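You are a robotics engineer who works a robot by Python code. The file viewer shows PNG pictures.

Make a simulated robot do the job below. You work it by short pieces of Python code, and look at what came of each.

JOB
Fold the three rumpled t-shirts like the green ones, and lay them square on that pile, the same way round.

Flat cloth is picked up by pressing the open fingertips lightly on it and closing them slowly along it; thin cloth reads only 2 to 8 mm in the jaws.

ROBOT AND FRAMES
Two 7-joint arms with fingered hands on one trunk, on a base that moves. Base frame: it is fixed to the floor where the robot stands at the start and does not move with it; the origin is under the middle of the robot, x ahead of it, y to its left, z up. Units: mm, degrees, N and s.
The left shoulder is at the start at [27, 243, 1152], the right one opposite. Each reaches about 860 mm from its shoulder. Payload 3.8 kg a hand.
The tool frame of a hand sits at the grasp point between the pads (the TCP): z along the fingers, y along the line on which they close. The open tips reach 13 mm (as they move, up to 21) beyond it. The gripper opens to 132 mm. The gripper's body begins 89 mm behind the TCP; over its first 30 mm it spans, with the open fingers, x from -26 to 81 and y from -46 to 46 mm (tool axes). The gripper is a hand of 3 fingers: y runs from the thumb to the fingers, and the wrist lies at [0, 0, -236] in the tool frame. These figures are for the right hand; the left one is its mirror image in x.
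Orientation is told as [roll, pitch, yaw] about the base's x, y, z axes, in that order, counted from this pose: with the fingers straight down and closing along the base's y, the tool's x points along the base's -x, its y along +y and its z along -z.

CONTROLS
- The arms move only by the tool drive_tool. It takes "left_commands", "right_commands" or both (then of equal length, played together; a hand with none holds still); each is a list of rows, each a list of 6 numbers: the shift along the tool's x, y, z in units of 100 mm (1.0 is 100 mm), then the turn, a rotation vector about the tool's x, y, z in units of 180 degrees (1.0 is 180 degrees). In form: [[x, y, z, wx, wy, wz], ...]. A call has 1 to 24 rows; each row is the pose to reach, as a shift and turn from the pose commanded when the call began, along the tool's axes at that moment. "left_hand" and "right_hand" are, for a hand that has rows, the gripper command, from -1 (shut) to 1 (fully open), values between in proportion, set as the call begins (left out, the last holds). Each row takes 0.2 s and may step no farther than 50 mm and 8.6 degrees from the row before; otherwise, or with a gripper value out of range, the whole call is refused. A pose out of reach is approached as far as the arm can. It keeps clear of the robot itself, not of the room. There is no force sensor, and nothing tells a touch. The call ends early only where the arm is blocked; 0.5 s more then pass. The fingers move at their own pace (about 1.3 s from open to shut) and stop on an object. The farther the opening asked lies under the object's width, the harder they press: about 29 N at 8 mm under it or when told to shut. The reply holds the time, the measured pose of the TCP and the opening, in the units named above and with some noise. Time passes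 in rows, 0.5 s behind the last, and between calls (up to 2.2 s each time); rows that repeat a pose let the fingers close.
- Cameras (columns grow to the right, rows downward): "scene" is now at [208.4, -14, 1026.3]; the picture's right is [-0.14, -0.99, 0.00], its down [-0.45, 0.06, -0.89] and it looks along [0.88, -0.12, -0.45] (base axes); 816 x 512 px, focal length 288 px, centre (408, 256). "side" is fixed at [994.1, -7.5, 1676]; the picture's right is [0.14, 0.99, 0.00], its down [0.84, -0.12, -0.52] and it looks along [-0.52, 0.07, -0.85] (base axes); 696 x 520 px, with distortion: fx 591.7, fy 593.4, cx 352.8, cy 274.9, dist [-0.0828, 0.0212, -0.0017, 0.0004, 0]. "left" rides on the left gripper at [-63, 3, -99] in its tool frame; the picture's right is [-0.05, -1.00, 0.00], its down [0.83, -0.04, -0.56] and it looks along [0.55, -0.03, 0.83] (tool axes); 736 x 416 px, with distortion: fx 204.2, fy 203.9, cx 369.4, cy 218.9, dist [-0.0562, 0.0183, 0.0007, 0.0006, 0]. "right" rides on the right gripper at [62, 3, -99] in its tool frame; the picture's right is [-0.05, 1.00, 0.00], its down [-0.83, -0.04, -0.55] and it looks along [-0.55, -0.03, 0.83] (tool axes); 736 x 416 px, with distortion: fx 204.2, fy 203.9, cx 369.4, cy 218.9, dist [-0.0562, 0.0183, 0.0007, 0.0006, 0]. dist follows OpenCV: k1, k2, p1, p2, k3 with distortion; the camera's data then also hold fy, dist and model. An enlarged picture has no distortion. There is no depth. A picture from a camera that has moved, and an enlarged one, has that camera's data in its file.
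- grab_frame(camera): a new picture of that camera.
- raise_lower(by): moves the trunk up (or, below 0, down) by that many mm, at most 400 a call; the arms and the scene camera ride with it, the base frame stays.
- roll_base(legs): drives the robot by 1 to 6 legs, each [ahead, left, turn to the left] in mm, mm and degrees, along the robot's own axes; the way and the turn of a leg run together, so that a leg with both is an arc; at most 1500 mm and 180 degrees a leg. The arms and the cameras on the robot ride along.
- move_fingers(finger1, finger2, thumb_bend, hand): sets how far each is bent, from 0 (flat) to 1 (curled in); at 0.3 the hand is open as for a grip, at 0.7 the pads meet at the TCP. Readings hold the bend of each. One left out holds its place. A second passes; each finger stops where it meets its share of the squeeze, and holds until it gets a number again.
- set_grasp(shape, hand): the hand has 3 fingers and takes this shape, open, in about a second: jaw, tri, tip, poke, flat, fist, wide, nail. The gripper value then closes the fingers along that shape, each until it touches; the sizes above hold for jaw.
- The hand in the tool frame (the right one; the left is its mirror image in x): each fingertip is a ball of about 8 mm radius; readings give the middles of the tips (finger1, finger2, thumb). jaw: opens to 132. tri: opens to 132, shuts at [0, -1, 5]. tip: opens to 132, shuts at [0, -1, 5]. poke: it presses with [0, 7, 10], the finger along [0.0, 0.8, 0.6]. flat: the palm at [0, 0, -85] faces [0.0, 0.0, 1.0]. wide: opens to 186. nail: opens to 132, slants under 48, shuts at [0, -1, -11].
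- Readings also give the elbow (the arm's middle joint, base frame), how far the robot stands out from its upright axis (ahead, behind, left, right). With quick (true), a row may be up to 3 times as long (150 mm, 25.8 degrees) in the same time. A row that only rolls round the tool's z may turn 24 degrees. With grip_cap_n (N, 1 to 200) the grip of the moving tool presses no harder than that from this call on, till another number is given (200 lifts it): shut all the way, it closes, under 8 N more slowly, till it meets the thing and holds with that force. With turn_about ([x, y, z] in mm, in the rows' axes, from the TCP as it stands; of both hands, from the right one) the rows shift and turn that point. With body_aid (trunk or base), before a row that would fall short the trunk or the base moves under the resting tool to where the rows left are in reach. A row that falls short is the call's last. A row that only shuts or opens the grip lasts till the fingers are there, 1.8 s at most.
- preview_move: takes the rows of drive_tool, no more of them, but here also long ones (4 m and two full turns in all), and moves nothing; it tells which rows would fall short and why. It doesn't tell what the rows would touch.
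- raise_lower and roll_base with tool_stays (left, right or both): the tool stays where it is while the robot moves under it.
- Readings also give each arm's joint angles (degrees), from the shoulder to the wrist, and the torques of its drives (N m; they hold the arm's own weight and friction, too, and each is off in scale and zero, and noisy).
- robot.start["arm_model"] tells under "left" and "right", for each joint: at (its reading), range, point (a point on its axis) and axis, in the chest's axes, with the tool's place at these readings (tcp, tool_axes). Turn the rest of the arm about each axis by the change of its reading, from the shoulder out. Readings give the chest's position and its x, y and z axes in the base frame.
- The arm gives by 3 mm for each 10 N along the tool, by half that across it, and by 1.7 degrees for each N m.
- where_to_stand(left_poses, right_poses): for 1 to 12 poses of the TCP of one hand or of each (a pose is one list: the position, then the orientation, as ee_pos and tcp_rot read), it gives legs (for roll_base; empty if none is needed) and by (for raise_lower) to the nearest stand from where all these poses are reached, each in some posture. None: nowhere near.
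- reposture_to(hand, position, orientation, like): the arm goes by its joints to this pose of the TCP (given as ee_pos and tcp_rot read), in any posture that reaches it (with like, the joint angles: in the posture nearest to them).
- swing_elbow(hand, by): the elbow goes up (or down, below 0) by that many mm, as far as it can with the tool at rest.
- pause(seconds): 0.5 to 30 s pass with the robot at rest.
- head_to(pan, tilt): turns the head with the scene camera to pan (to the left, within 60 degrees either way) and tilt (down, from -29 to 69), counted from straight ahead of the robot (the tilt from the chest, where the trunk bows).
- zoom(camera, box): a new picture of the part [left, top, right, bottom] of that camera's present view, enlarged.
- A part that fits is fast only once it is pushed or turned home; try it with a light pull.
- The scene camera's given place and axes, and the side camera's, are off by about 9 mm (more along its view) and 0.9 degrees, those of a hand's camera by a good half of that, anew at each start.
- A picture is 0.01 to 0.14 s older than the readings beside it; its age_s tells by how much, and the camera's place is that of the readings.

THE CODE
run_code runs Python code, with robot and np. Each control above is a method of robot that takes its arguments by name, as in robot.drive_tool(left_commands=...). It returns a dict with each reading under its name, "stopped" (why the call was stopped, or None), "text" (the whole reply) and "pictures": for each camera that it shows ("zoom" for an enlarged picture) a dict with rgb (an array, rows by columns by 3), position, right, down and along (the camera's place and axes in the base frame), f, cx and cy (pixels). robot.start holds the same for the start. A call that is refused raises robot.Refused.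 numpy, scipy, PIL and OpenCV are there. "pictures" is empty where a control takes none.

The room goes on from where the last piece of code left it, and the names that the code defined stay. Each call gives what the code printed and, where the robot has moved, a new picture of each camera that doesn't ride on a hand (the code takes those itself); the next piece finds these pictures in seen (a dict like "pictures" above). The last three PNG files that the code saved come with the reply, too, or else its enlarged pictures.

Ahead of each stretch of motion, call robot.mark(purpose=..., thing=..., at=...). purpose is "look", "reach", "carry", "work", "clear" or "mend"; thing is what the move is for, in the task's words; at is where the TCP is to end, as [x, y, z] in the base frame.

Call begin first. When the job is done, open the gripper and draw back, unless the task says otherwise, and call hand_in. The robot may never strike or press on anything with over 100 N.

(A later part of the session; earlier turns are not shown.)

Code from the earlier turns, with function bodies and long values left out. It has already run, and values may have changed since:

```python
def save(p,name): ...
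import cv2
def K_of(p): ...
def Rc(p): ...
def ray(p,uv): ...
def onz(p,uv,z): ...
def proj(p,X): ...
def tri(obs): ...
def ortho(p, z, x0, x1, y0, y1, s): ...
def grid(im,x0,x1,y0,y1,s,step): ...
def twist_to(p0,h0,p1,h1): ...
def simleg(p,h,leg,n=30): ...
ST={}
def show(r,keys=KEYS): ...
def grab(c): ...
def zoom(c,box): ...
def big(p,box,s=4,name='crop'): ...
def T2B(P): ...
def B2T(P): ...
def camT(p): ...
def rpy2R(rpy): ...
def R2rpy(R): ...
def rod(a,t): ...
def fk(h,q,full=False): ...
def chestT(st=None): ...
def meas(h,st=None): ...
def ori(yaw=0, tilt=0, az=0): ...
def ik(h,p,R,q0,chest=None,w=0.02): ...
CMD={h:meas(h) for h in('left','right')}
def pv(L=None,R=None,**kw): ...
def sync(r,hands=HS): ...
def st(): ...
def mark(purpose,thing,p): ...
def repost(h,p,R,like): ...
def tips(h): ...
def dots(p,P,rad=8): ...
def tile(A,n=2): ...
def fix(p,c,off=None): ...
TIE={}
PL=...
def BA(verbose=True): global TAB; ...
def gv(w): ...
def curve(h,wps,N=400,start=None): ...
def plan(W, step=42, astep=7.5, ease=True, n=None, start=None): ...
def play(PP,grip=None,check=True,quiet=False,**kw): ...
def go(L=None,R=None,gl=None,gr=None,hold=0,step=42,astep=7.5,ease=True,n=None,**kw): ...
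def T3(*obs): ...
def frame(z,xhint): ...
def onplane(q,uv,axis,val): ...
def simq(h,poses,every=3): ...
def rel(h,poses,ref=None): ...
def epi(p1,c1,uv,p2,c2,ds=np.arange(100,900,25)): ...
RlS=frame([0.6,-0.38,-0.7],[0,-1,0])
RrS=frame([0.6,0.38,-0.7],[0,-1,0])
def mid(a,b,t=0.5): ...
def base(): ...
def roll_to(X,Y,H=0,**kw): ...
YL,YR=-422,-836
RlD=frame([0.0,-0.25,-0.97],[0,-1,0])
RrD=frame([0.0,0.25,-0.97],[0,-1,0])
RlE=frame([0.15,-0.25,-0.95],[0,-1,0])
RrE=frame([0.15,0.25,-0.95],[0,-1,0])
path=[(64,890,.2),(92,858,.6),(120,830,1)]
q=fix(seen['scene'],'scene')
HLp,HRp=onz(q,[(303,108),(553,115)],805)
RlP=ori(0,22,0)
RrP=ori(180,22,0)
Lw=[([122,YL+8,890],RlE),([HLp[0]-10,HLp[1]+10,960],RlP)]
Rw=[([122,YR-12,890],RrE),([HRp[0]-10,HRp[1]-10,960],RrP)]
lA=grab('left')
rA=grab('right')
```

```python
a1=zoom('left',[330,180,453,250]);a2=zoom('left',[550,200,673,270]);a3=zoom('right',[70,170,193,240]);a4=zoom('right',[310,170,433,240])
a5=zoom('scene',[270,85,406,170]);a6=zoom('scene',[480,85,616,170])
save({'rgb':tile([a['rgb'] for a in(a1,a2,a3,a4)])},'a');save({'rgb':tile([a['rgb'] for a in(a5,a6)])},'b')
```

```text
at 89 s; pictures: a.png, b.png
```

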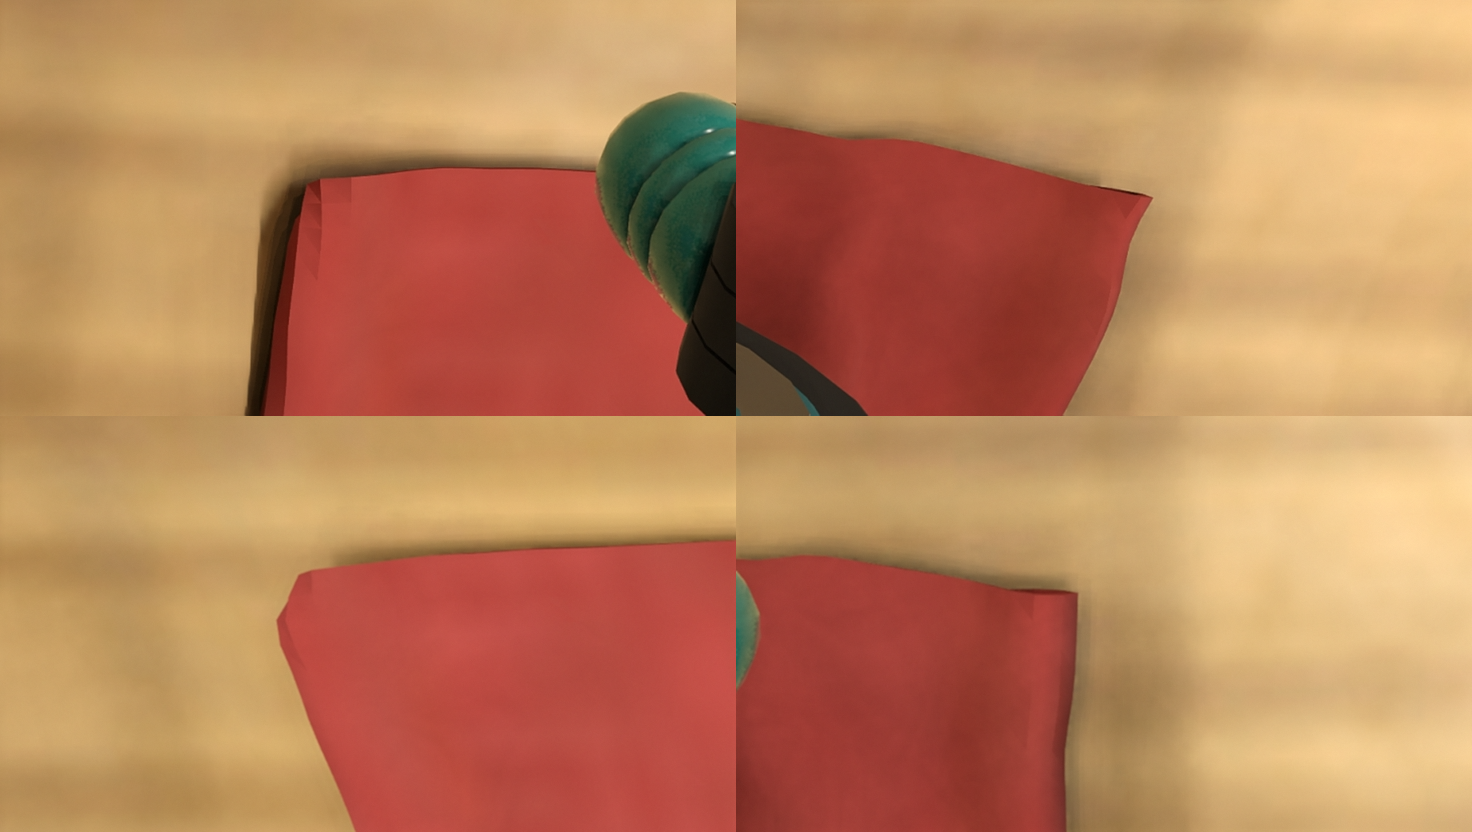

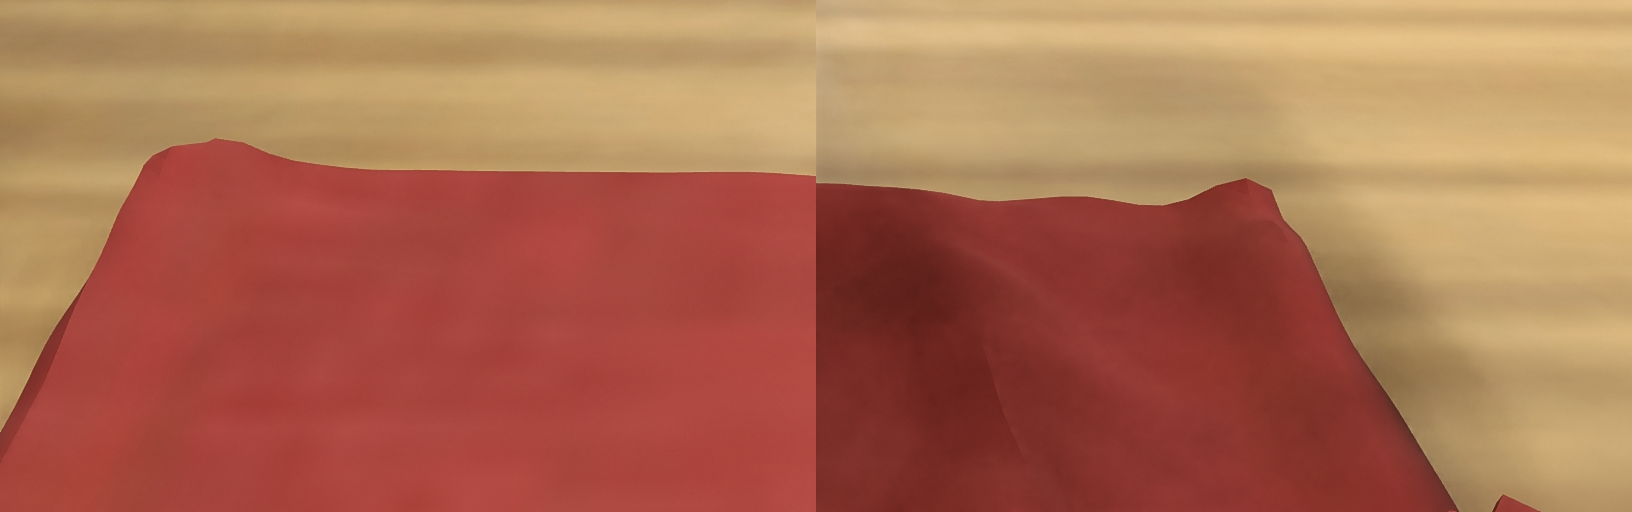

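```python
TIE['HR']=[(a2,'left',(416,198),2),(a4,'right',(341,177),2),(a6,'scene',(455,191),3)]
TIE['HL']=[(a1,'left',(320,179),3),(a3,'right',(312,154),3),(a5,'scene',(216,139),4)]
sc2=seen['scene']
PL+=[(sc2,'scene',u,1,'near') for u in[(10,397),(408,396),(800,395)]]+[(sc2,'scene',u,.7,'far') for u in[(380,42.5),(660,41.5)]]
s=BA()
```

```text
scene [2.32, 1.36, 3.44, 0.28, -0.38, 0.05]
side [-2.2, -0.38, -7.4, -0.53, -0.22, 0.28]
left [-0.25, 5.05, 1.73, 0.63, -0.08, -0.02]
right [-7.61, 3.26, -3.05, -0.85, -0.4, -0.52]
table [796.1  -5.7 753.7   2.1] [2.3 3.9 8.6 2.8] rms 0.6513382330315408 3.242326048515556
red0 [ 194.6 -256.4  802.6]
red1 [ 148.5 -283.9  806.4]
red2 [ 227.4 -246.8  805.1]
red3 [  90.9 -269.8  805.4]
trayB [  -2.3 -338.5  839.7]
trayA [ -1.8 -11.6 840. ]
trayC [729.5 -10.1 840.2]
tabR [   -9.4 -1255.6   796.2]
pile near-left [  103.4 -1022.5   838.5]
pile near-right [  110.7 -1211.1   837.3]
pile far-left [  315.6 -1018.1   832.9]
pile collar L [  348.1 -1061.6   827.3]
pile collar R [  351.2 -1172.    826.9]
pile dog nose [  226. -1077.   833.]
pile front foot [  141.  -1104.6   835.5]
pile hind foot [  145.  -1160.3   833.8]
floor [  10.6 -305.4  802.8]
HR [ 328.2 -870.9  814.2]
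HL [ 346.8 -537.7  819. ]
at 89 s; pictures: none, as the robot has not moved
```

```python
ZT=796.
RlG=ori(0,8,0);RrG=ori(180,8,0)
gL=np.array([327,-547,811.]);gR=np.array([308,-856,811.])
mark('reach','red t-shirt hem corners',gL)
r=go(L=[(gL+[0,0,45],RlG),(gL,RlG)],R=[(gR+[0,0,45],RrG),(gR,RrG)],gl=40,gr=40,step=26)
print(ST['left_joint torques'],ST['right_joint torques'],ST['left_fingertips'])
def hands(box=[250,130,490,266],name='h'):
    a=zoom('left',box);b=zoom('right',box);save({'rgb':np.hstack([a['rgb'],b['rgb']])},name);return a,b
hands();
```

```text
left [ 329.1 -544.8  816.5] err [2.1 2.2 5.5] z [ 0.1  0.  -1. ] w 39.8 q [ 105.   41. -110.   77.  -81.   54.  -34.]
right [ 308.4 -856.2  816.1] err [ 0.4 -0.2  5.1] z [ 0.1 -0.  -1. ] w 39.9 q [ 109.   48. -118.   85.  -79.   48.  -35.]
t 91.4 base [-249.4 -673.9] -0.1 chest [-247.1 -674.2 1159.1] stopped None
[12.59, 2.09, 3.14, -0.34, 0.61, -0.18, 0.01] [11.14, 1.82, 2.97, -0.7, 0.36, -0.46, 0.09] [[-11.2, 27.9, 5.1], [12.1, 27.9, 4.9], [0.1, -29.3, 4.3]]
at 91 s; pictures: scene, side, h.png
```

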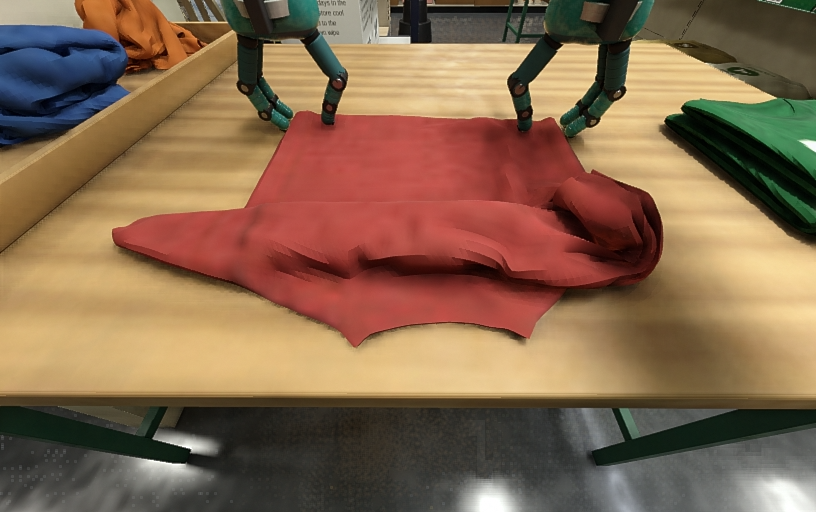

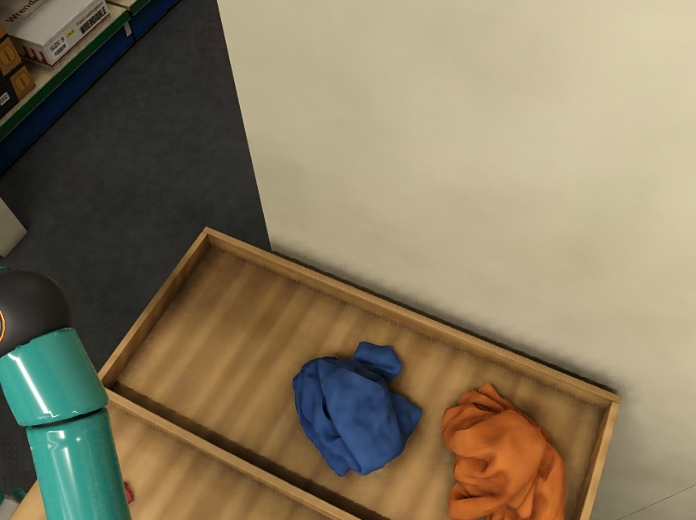

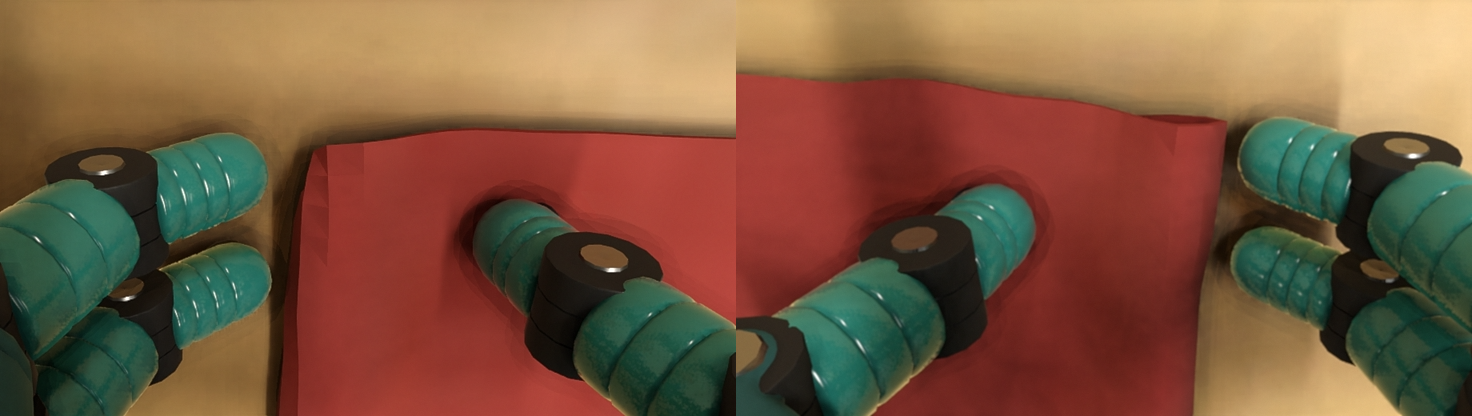

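```python
ZT=800.;ZK=(800,1.0)
r=go(L=[([327,-551,814.5],RlG)],R=[([308,-851,814.5],RrG)],gl=0,gr=0,n=3,hold=4,check=False,grip_cap_n=7)
print(ST['left_fingertips'],ST['right_fingertips'])
hands();
```

```text
left [ 328.  -550.2  816.1] err [1.  0.8 1.6] z [ 0.1 -0.  -1. ] w 0.0 q [ 106.   41. -109.   77.  -81.   54.  -34.]
right [ 307.9 -850.4  816.7] err [-0.1  0.6  2.2] z [ 0.1 -0.  -1. ] w 4.6 q [ 109.   47. -117.   85.  -79.   48.  -34.]
t 93.3 base [-249.4 -673.9] -0.1 chest [-245.3 -674.4 1159.3] stopped None
[[-11.7, 7.3, 7.1], [11.6, 14.0, 4.6], [0.2, -7.8, 5.1]] [[12.0, 7.4, 7.6], [-12.0, 25.0, 4.8], [-0.5, -6.8, 4.9]]
at 94 s; pictures: scene, side, h.png
```

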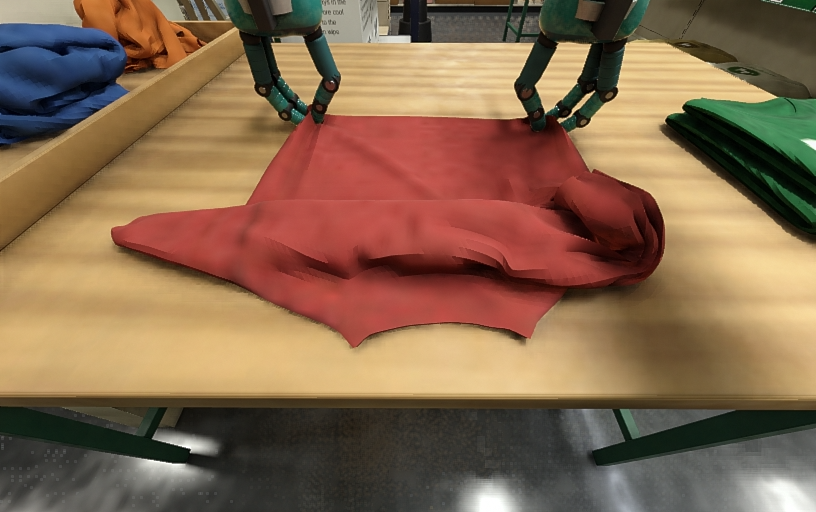

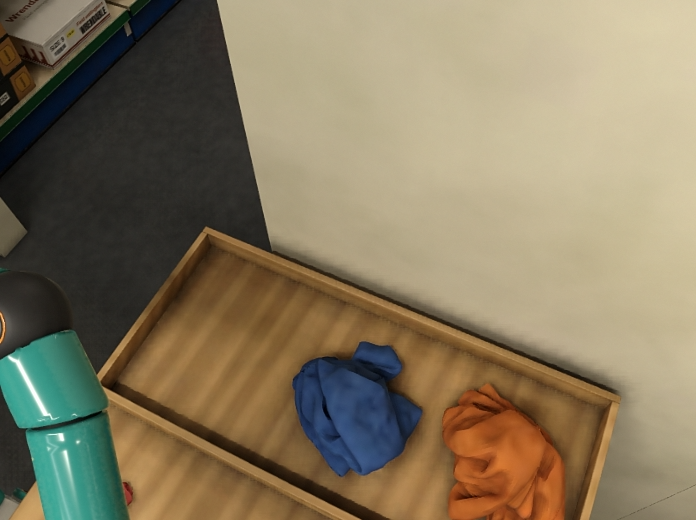

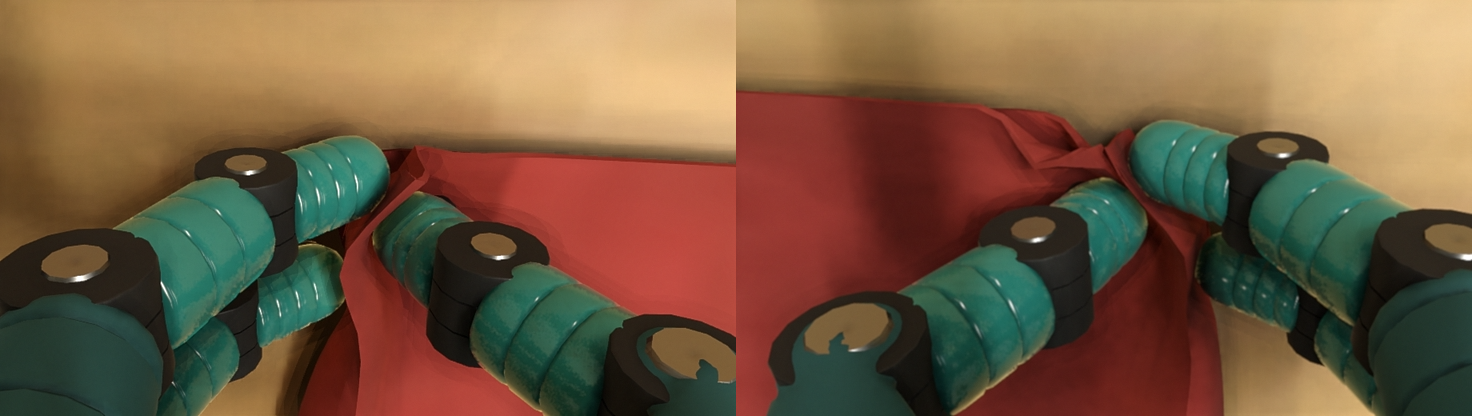

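```python
q=fix(seen['scene'],'scene');N=onz(q,[(356,347),(529,338)],805);print(N)
Ym=float(N[:,1].mean())*0.5+0.5*-701;print(Ym)
RlF=ori(0,32,0);RrF=ori(180,32,0)
mark('work','red t-shirt hem',[460,Ym+150,835])
r=go(L=[([332,-551,828],RlG),([400,Ym+150,836],mid(RlG,RlF,.6)),([455,Ym+150,835],RlF)],R=[([314,-851,828],RrG),([392,Ym-150,836],mid(RrG,RrF,.6)),([455,Ym-150,835],RrF)],gl=0,gr=0,step=16,astep=4,grip_cap_n=200)
lA=grab('left');rA=grab('right');save({'rgb':np.vstack([lA['rgb'],rA['rgb']])},'z2')
```

```text
[[  18.5 -642.   805. ]
 [  24.5 -756.5  805. ]]
-700.1228930240485
left [ 454.9 -549.6  836.8] err [-0.1  0.5  1.8] z [ 0.5 -0.  -0.8] w 0.0 q [ 104.   35. -112.   64. -101.   39.  -24.]
right [ 453.8 -850.   835.3] err [-1.2  0.1  0.3] z [ 0.5  0.  -0.8] w 0.0 q [ 107.   39. -121.   66.  -95.   33.  -27.]
t 97.2 base [-249.4 -673.9] -0.1 chest [-244.8 -674.4 1159.2] stopped None
at 97 s; pictures: scene, side, z2.png
```

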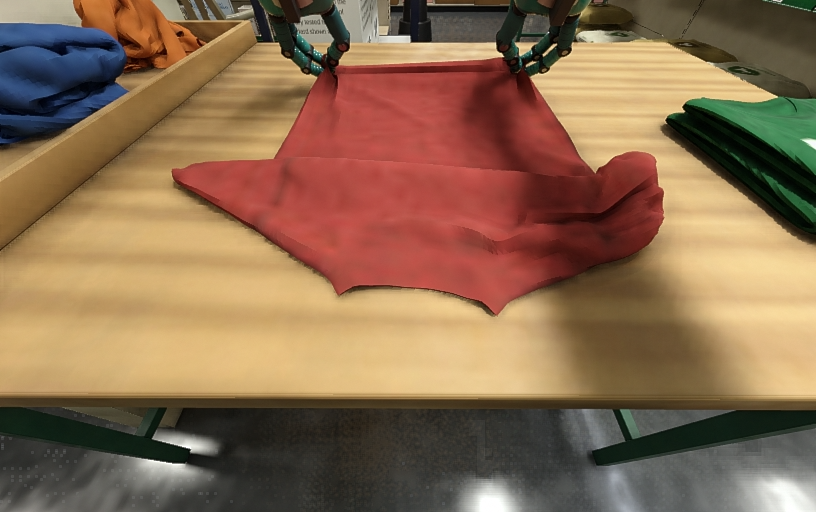

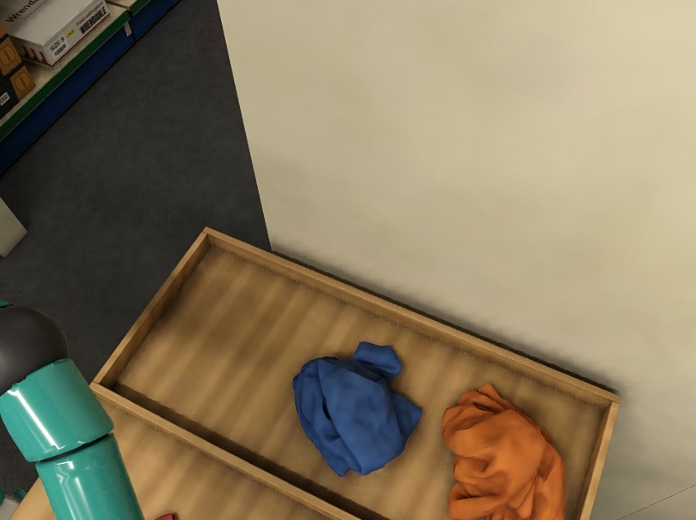

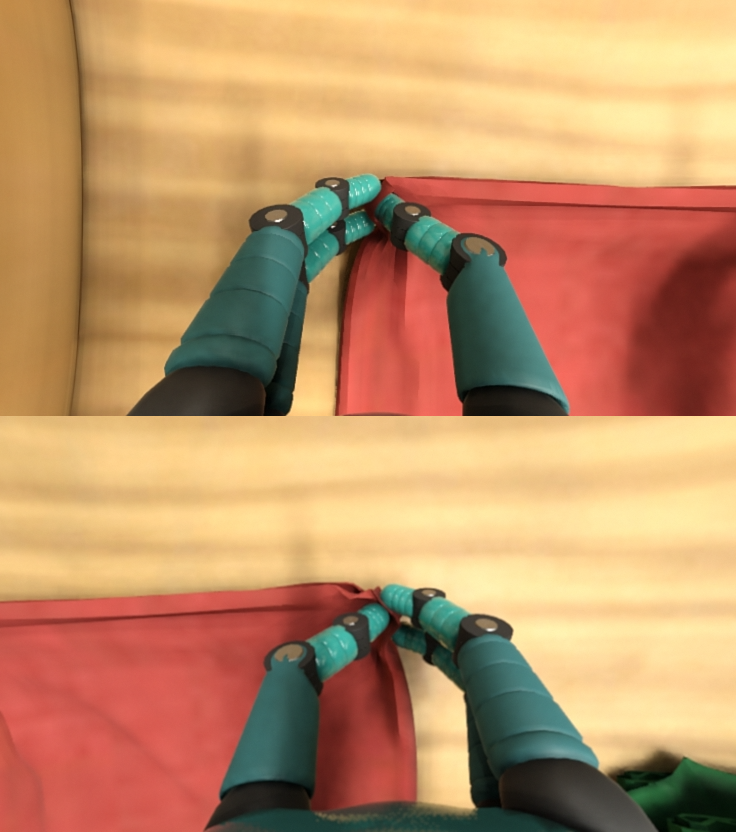

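```python
RlH=ori(0,48,0);RrH=ori(180,48,0)
path=[(425,930,.3),(330,1090,.8),(235,1185,1)]
mark('work','red t-shirt hem',[235,Ym+150,1185])
r=go(L=[([x,Ym+150,z],mid(RlF,RlH,t)) for x,z,t in path],R=[([x,Ym-150,z],mid(RrF,RrH,t)) for x,z,t in path],step=36)
```

```text
left [ 235.7 -550.2 1185.9] err [ 0.7 -0.1  0.9] z [ 0.7 -0.  -0.7] w 0.0 q [ 152.   70. -106.  128. -100.   69.    2.]
right [ 236.1 -850.8 1182.5] err [ 1.1 -0.7 -2.5] z [ 0.7  0.  -0.7] w 0.0 q [ 150.   79. -107.  130. -101.   68.   -6.]
t 100.5 base [-249.4 -673.9] -0.1 chest [-245.  -674.3 1159.7] stopped None
at 101 s; pictures: scene, side
```

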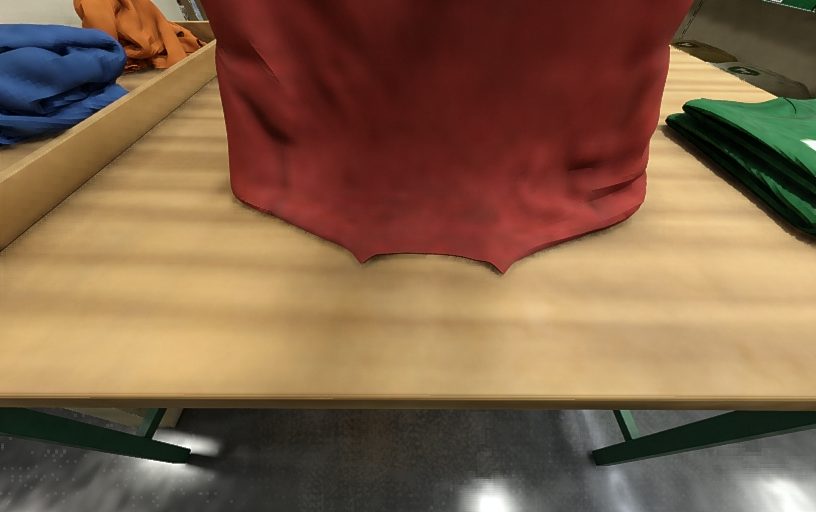

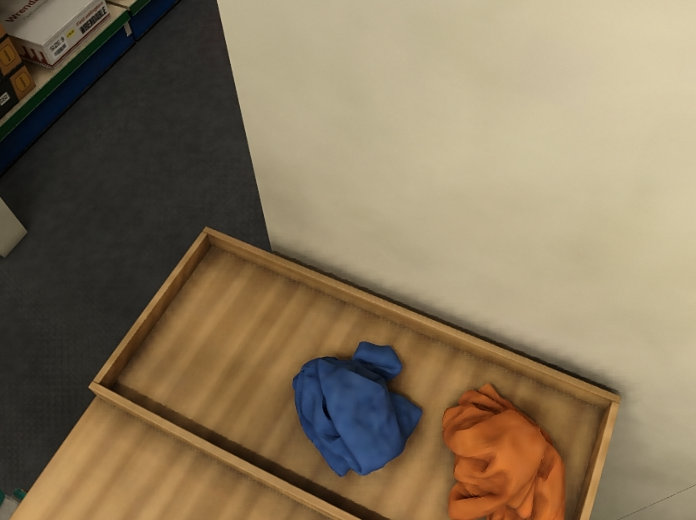

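```python
lA=grab('left');rA=grab('right');save({'rgb':np.vstack([lA['rgb'],rA['rgb']])},'z2')
print(onz(fix(seen['scene'],'scene'),[(362,263),(504,274),(235,195),(643,205)],805))
```

```text
[[  89.8 -638.6  805. ]
 [  78.2 -751.7  805. ]
 [ 179.2 -500.   805. ]
 [ 161.1 -904.1  805. ]]
at 104 s; pictures: z2.png
```

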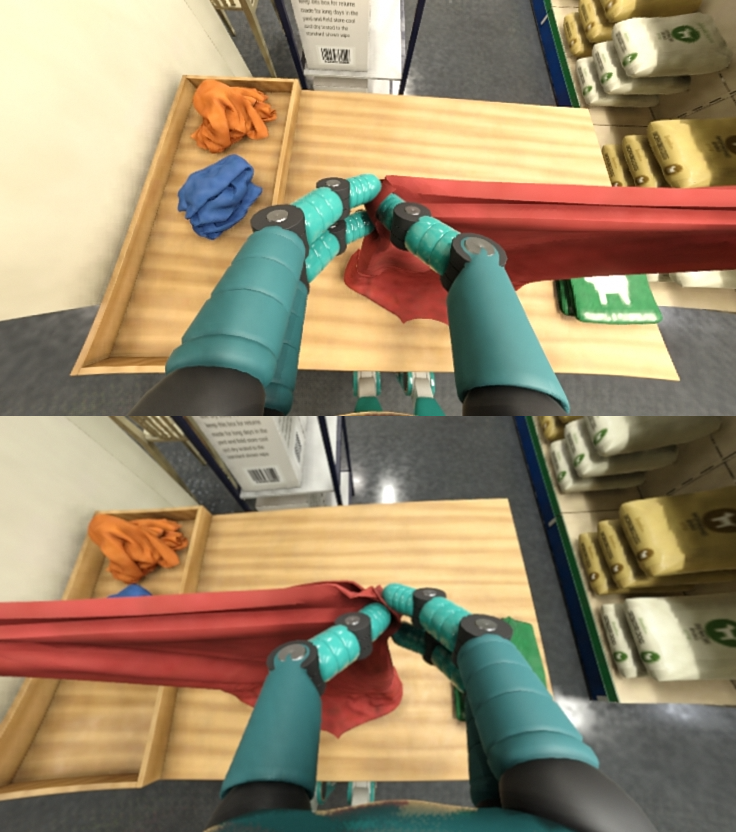

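```python
mark('work','red t-shirt hem',[515,Ym+150,832])
r=roll_to(-200,-695,0,tool_stays='both')
RlF=ori(0,36,0);RrF=ori(180,36,0)
path=[(268,1125,.1),(352,1025,.4),(440,920,.7),(498,852,.95),(516,832,1)]
r=go(L=[([x,Ym+149,z],mid(RlH,RlF,t)) for x,z,t in path],R=[([x,Ym-149,z],mid(RrH,RrF,t)) for x,z,t in path],step=32)
```

```text
[]
left [ 235.1 -550.  1186.3] err [0. 0. 0.] z [ 0.7  0.  -0.7] w 0.0 q [ 156.   76. -106.  137.  -97.   72.    4.]
right [ 235.4 -849.2 1185. ] err [0. 0. 0.] z [ 0.7  0.  -0.7] w 0.0 q [ 153.   78. -103.  138.  -98.   73.    3.]
t 106.2 base [-198.5 -692.3] 0.1 chest [-196.6 -696.1 1158.7] stopped None
left [ 516.8 -550.6  833.9] err [0.8 0.5 1.9] z [ 0.6  0.  -0.8] w 0.0 q [ 103.   37. -112.   65. -109.   36.  -18.]
right [ 516.3 -849.6  831.6] err [ 0.3 -0.5 -0.4] z [ 0.6 -0.  -0.8] w 0.0 q [ 104.   37. -114.   65. -108.   36.  -19.]
t 110.5 base [-198.3 -692.3] 0.1 chest [-194.3 -695.3 1158.8] stopped None
at 111 s; pictures: scene, side
```

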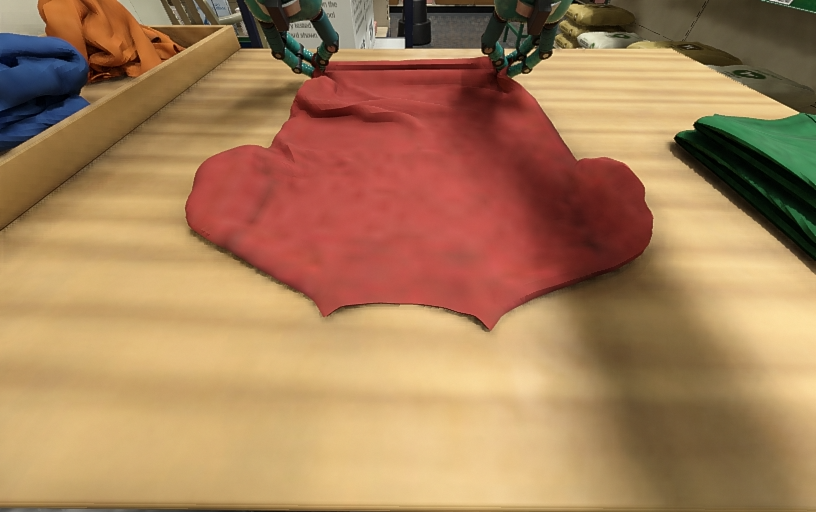

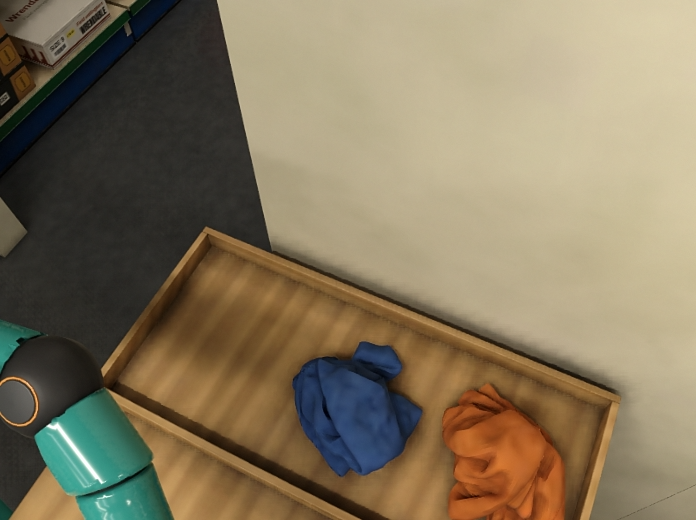

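```python
def mosaic(c,boxes,z=806,B=(0,620,-1000,-400,0.8)):
    acc=None
    for b in boxes:
        im=ortho(fix(zoom(c,b),c),z,*B)
        if acc is None: acc=im
        else:
            m=cv2.erode((im.sum(2)>0).astype(np.uint8),np.ones((5,5)))>0;acc[m]=im[m]
    return grid(acc,*B,50)
def planview(name='plan',z=806,B=(0,620,-1000,-400,0.8)):
    im=mosaic('scene',[[0,0,816,512],[150,30,680,362],[240,40,600,180]],z,B);save({'rgb':im},name)
planview()
save(zoom('scene',[170,110,370,260]),'z1');save(zoom('scene',[500,120,700,290]),'z2')
```

```text
at 111 s; pictures: plan.png, z1.png, z2.png
```

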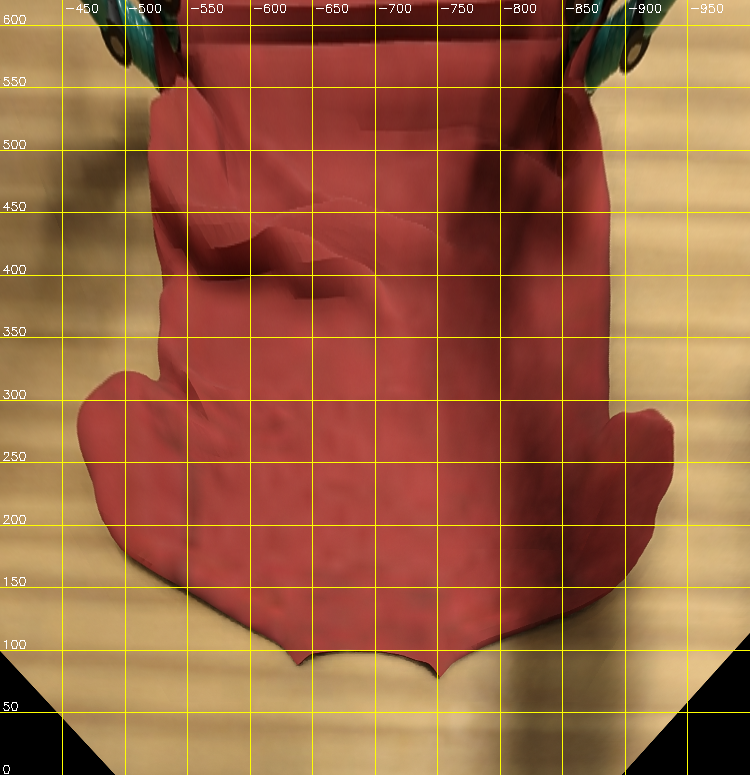

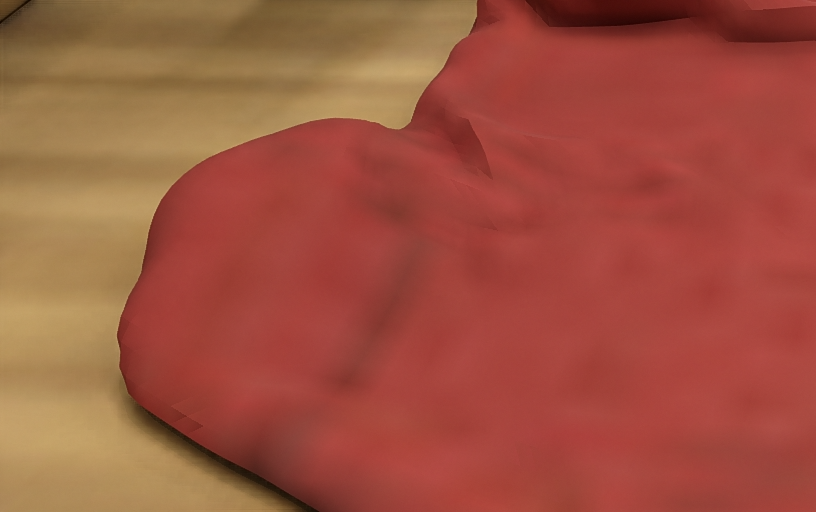

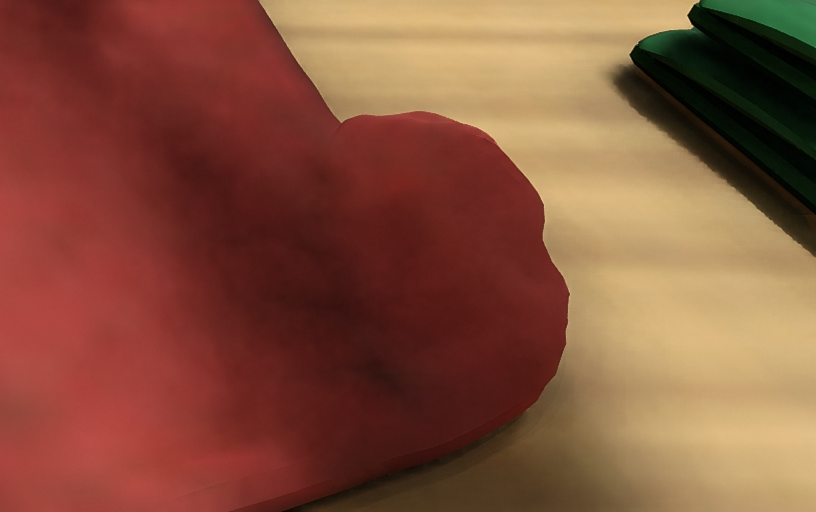

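```python
RlF=ori(0,40,0);RrF=ori(180,40,0)
mark('work','red t-shirt hem',[543,-551,828])
r=go(L=[([545,-551,828],RlF)],R=[([533,-849,825],RrF)],step=10)
mark('reach','red t-shirt left sleeve',[190,-505,816])
r=go(R=[([533,-852,826],RrF)],gr=34,hold=1,check=False,quiet=True)
RrV=ori(180,10,90)
r=go(R=[([530,-853,870],RrF),([380,-760,950],mid(RrF,RrV,.5)),([195,-520,930],RrV)],gr=46)
planview();rA=grab('right');save(rA,'right')
```

```text
left [ 543.3 -550.4  828.3] err [-1.7  0.6  0.3] z [ 0.7  0.  -0.8] w 0.0 q [ 101.   33. -112.   57. -111.   34.  -19.]
right [ 534.  -850.1  824.4] err [ 1.  -1.1 -0.6] z [ 0.6 -0.  -0.8] w 0.0 q [ 101.   35. -114.   61. -114.   33.  -14.]
t 112.0 base [-198.3 -692.3] 0.1 chest [-194.2 -695.3 1158.7] stopped None
left [ 543.4 -550.   828.2] err [-1.6  1.   0.2] z [ 0.7  0.  -0.8] w 0.0 q [ 100.   33. -112.   56. -111.   33.  -19.]
right [ 195.5 -520.   929.2] err [ 0.5  0.  -0.8] z [-0.   0.2 -1. ] w 46.5 q [122.  15. -96.  82. -69.  60.  -4.]
t 116.3 base [-198.3 -692.3] 0.1 chest [-196.  -693.9 1158.6] stopped None
at 116 s; pictures: scene, side, plan.png, right.png
```

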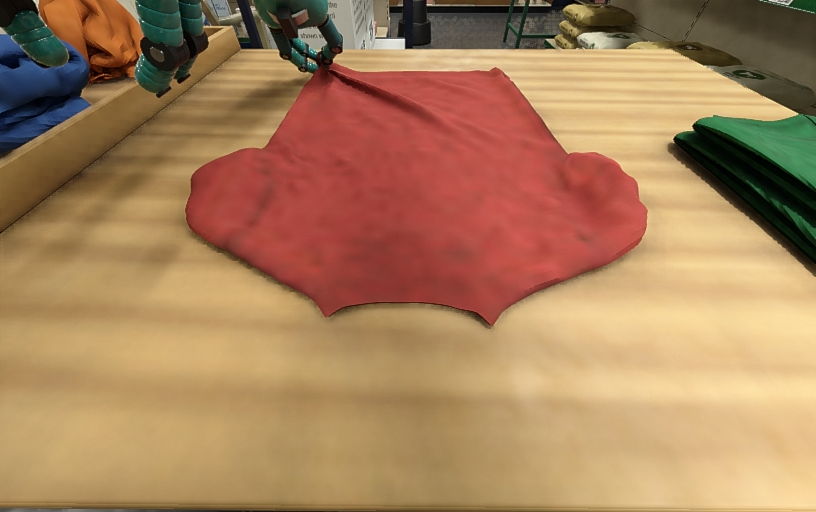

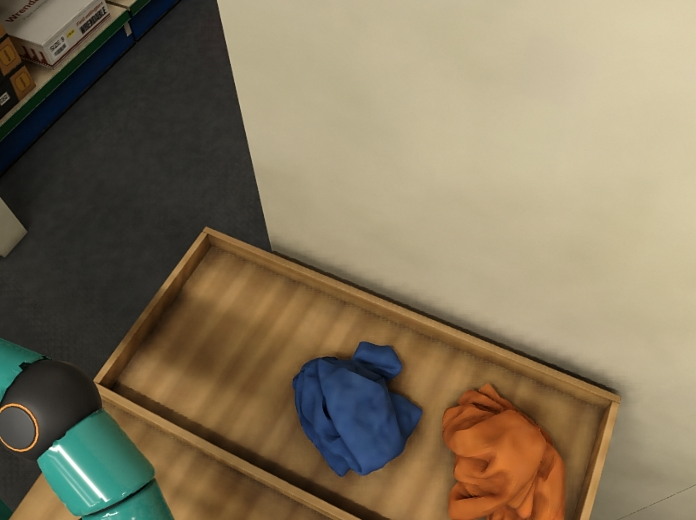

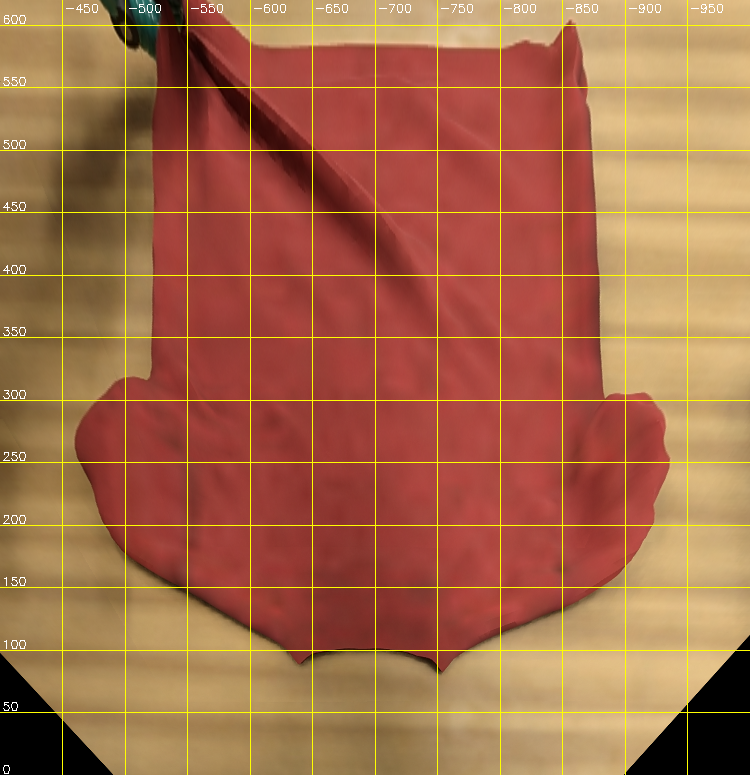

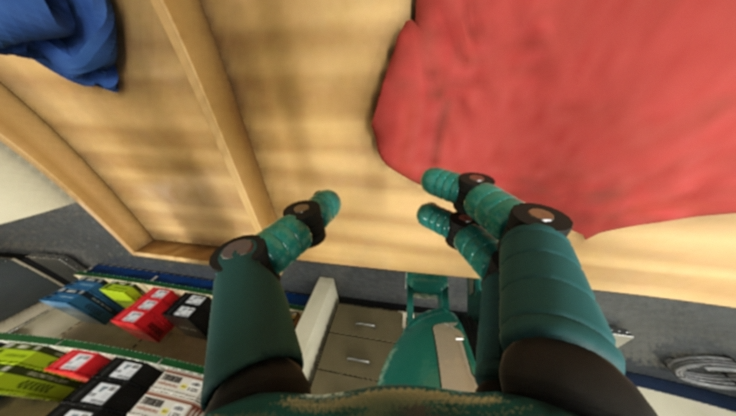

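```python
def handplan(c,z,B,name='hp',step=50):
    im=grid(ortho(fix(grab(c),c),z,*B),*B,step)
    if name: save({'rgb':im},name)
    return im
B=(50,400,-750,-400,0.6)
a=handplan('right',812,B,None);b=mosaic('scene',[[150,100,450,340]],812,B);save({'rgb':np.hstack([a,b])},'hp')
```

```text
at 116 s; pictures: hp.png
```

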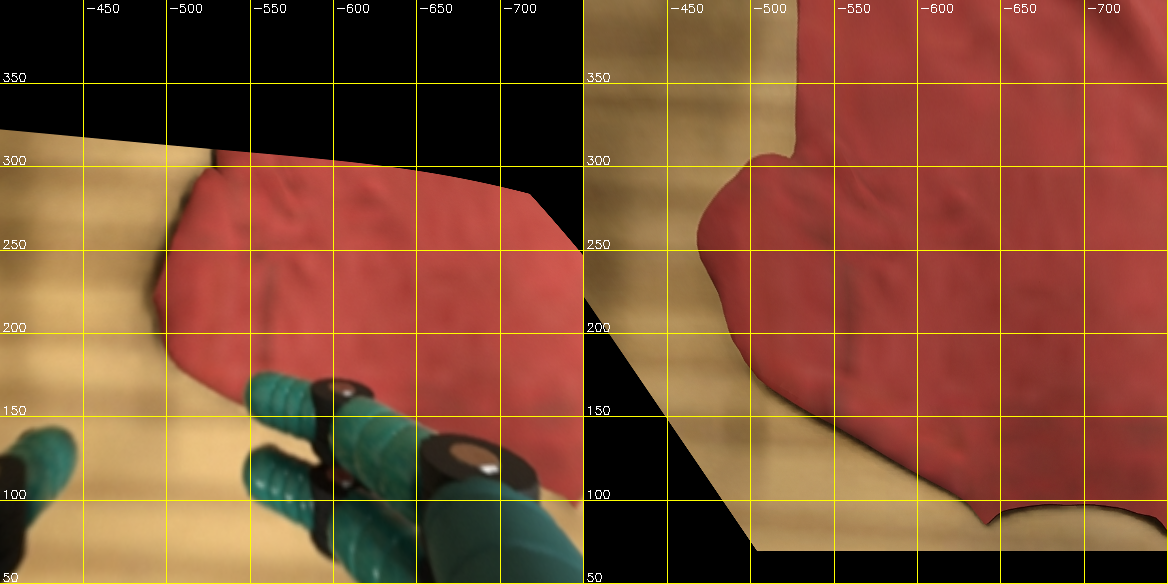

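```python
RrV2=ori(180,0,0);g=np.array([193,-513,816.])
print(B2T(ST['left_elbow']),meas('left')[0]-236*meas('left')[1][:,2])
r=go(R=[(g+[0,0,40],RrV2),(g,RrV2)],gr=42,step=24)
a=zoom('right',[250,130,490,266])
r=go(R=[(g+[0,2,0],RrV2)],gr=0,n=2,hold=4,check=False,grip_cap_n=7)
b=zoom('right',[250,130,490,266]);save({'rgb':np.hstack([a['rgb'],b['rgb']])},'h')
```

```text
[ 172.3 -413.8 1154.2] [ 390.8 -551.9 1008.2]
left [ 543.4 -549.9  828.6] err [-1.6  1.1  0.6] z [ 0.7  0.  -0.8] w 0.0 q [ 100.   33. -112.   56. -111.   33.  -19.]
right [ 192.9 -513.8  817.1] err [-0.1 -0.8  1.1] z [ 0. -0. -1.] w 40.9 q [ 114.    0. -103.   65.  -72.   63.   -7.]
t 117.9 base [-198.3 -692.3] 0.1 chest [-196.3 -694.  1158.7] stopped None
left [ 543.4 -550.1  828.3] err [-1.6  0.9  0.3] z [ 0.7  0.  -0.8] w 0.0 q [ 100.   33. -112.   56. -111.   33.  -19.]
right [ 192.8 -511.6  816.3] err [-0.2 -0.6  0.3] z [ 0. -0. -1.] w 0.7 q [ 114.   -0. -103.   65.  -72.   63.   -7.]
t 119.6 base [-198.3 -692.3] 0.1 chest [-196.2 -694.  1158.6] stopped None
at 120 s; pictures: scene, side, h.png
```

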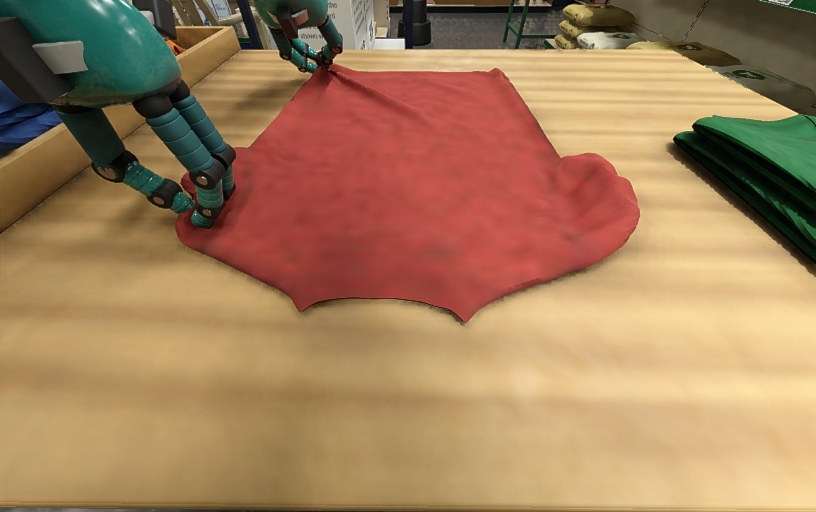

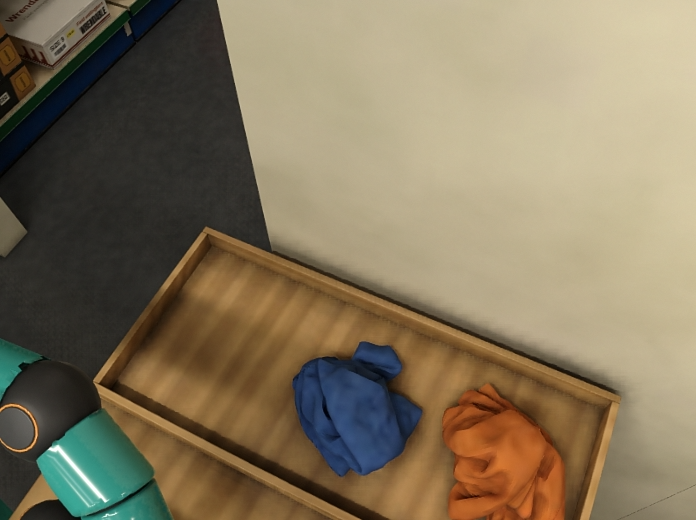

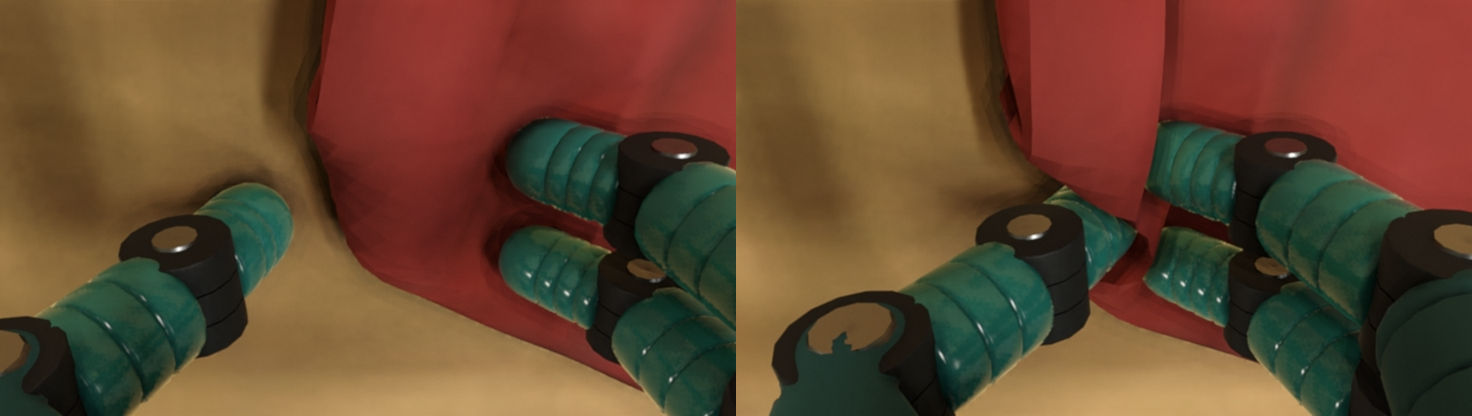

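```python
q=fix(seen['scene'],'scene');N=onz(q,[(302,312),(466,322)],805);print(N)
def arc(p0,p1,h,n,R0_,R1_=None):
    p0=np.array(p0,float);p1=np.array(p1,float);out=[]
    for t in np.linspace(0,1,n+1)[1:]:
        a=np.pi*t;p=p0+(p1-p0)*(1-np.cos(a))/2;p[2]+=h*np.sin(a);out.append((p,R0_ if R1_ is None else mid(R0_,R1_,t)))
    return out
La=arc(CMD['left'][0],[540,-657,834],42,14,RlF)
Ra_=arc(CMD['right'][0],[190,-650,830],58,14,RrV2,ori(180,12,90))
mark('work','red t-shirt left side',[190,-650,830])
r=play({'left':La,'right':Ra_},{'left':0,'right':0},grip_cap_n=200)
planview()
```

```text
[[  93.6 -620.7  805. ]
 [  85.8 -736.7  805. ]]
left [ 539.6 -657.2  835.3] err [-0.4 -0.2  1.3] z [ 0.7  0.  -0.8] w 0.0 q [ 102.   18. -111.   45. -107.   39.  -19.]
right [ 190.  -649.4  829.4] err [ 0.   0.6 -0.6] z [-0.   0.2 -1. ] w 0.0 q [ 114.   32. -109.  104.  -85.   43.    2.]
t 123.1 base [-198.3 -692.3] 0.1 chest [-196.2 -693.9 1158.6] stopped None
at 123 s; pictures: scene, side, plan.png
```

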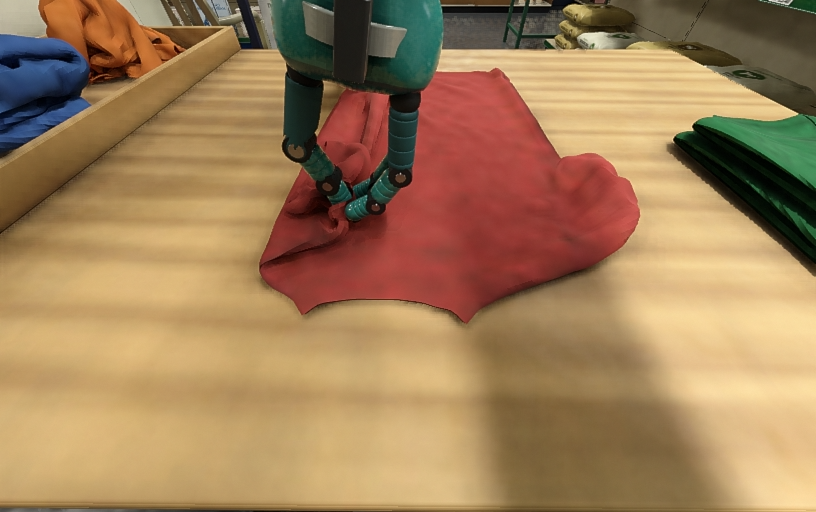

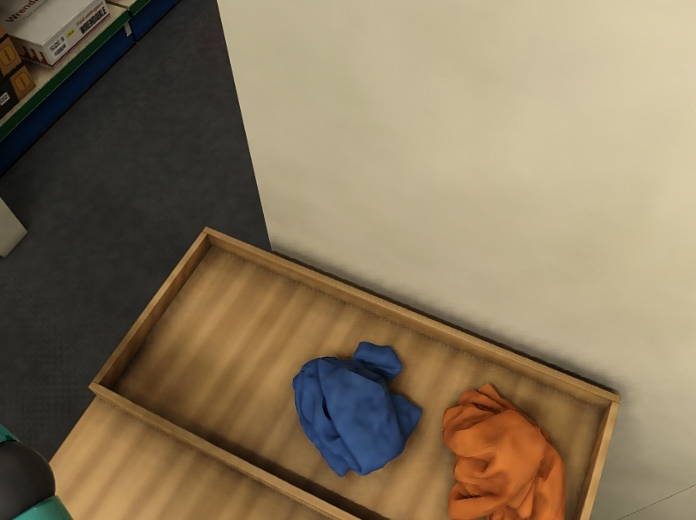

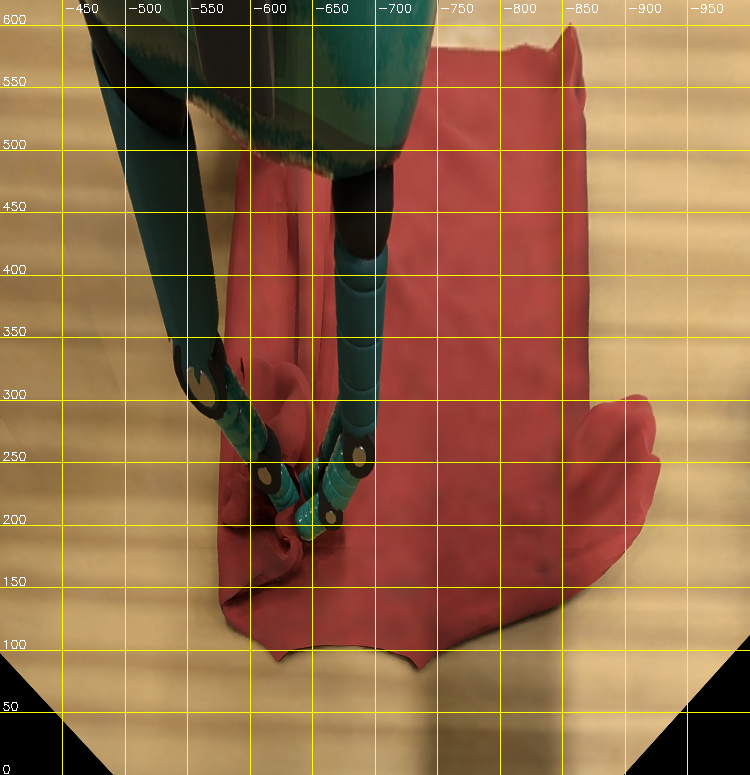

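```python
lA=grab('left');rA=grab('right');save({'rgb':np.vstack([lA['rgb'],rA['rgb']])},'z2')
B=(330,630,-900,-500,0.6);handplan('left',810,B)
save(zoom('scene',[240,110,440,280]),'z1')
```

```text
at 123 s; pictures: z2.png, hp.png, z1.png
```

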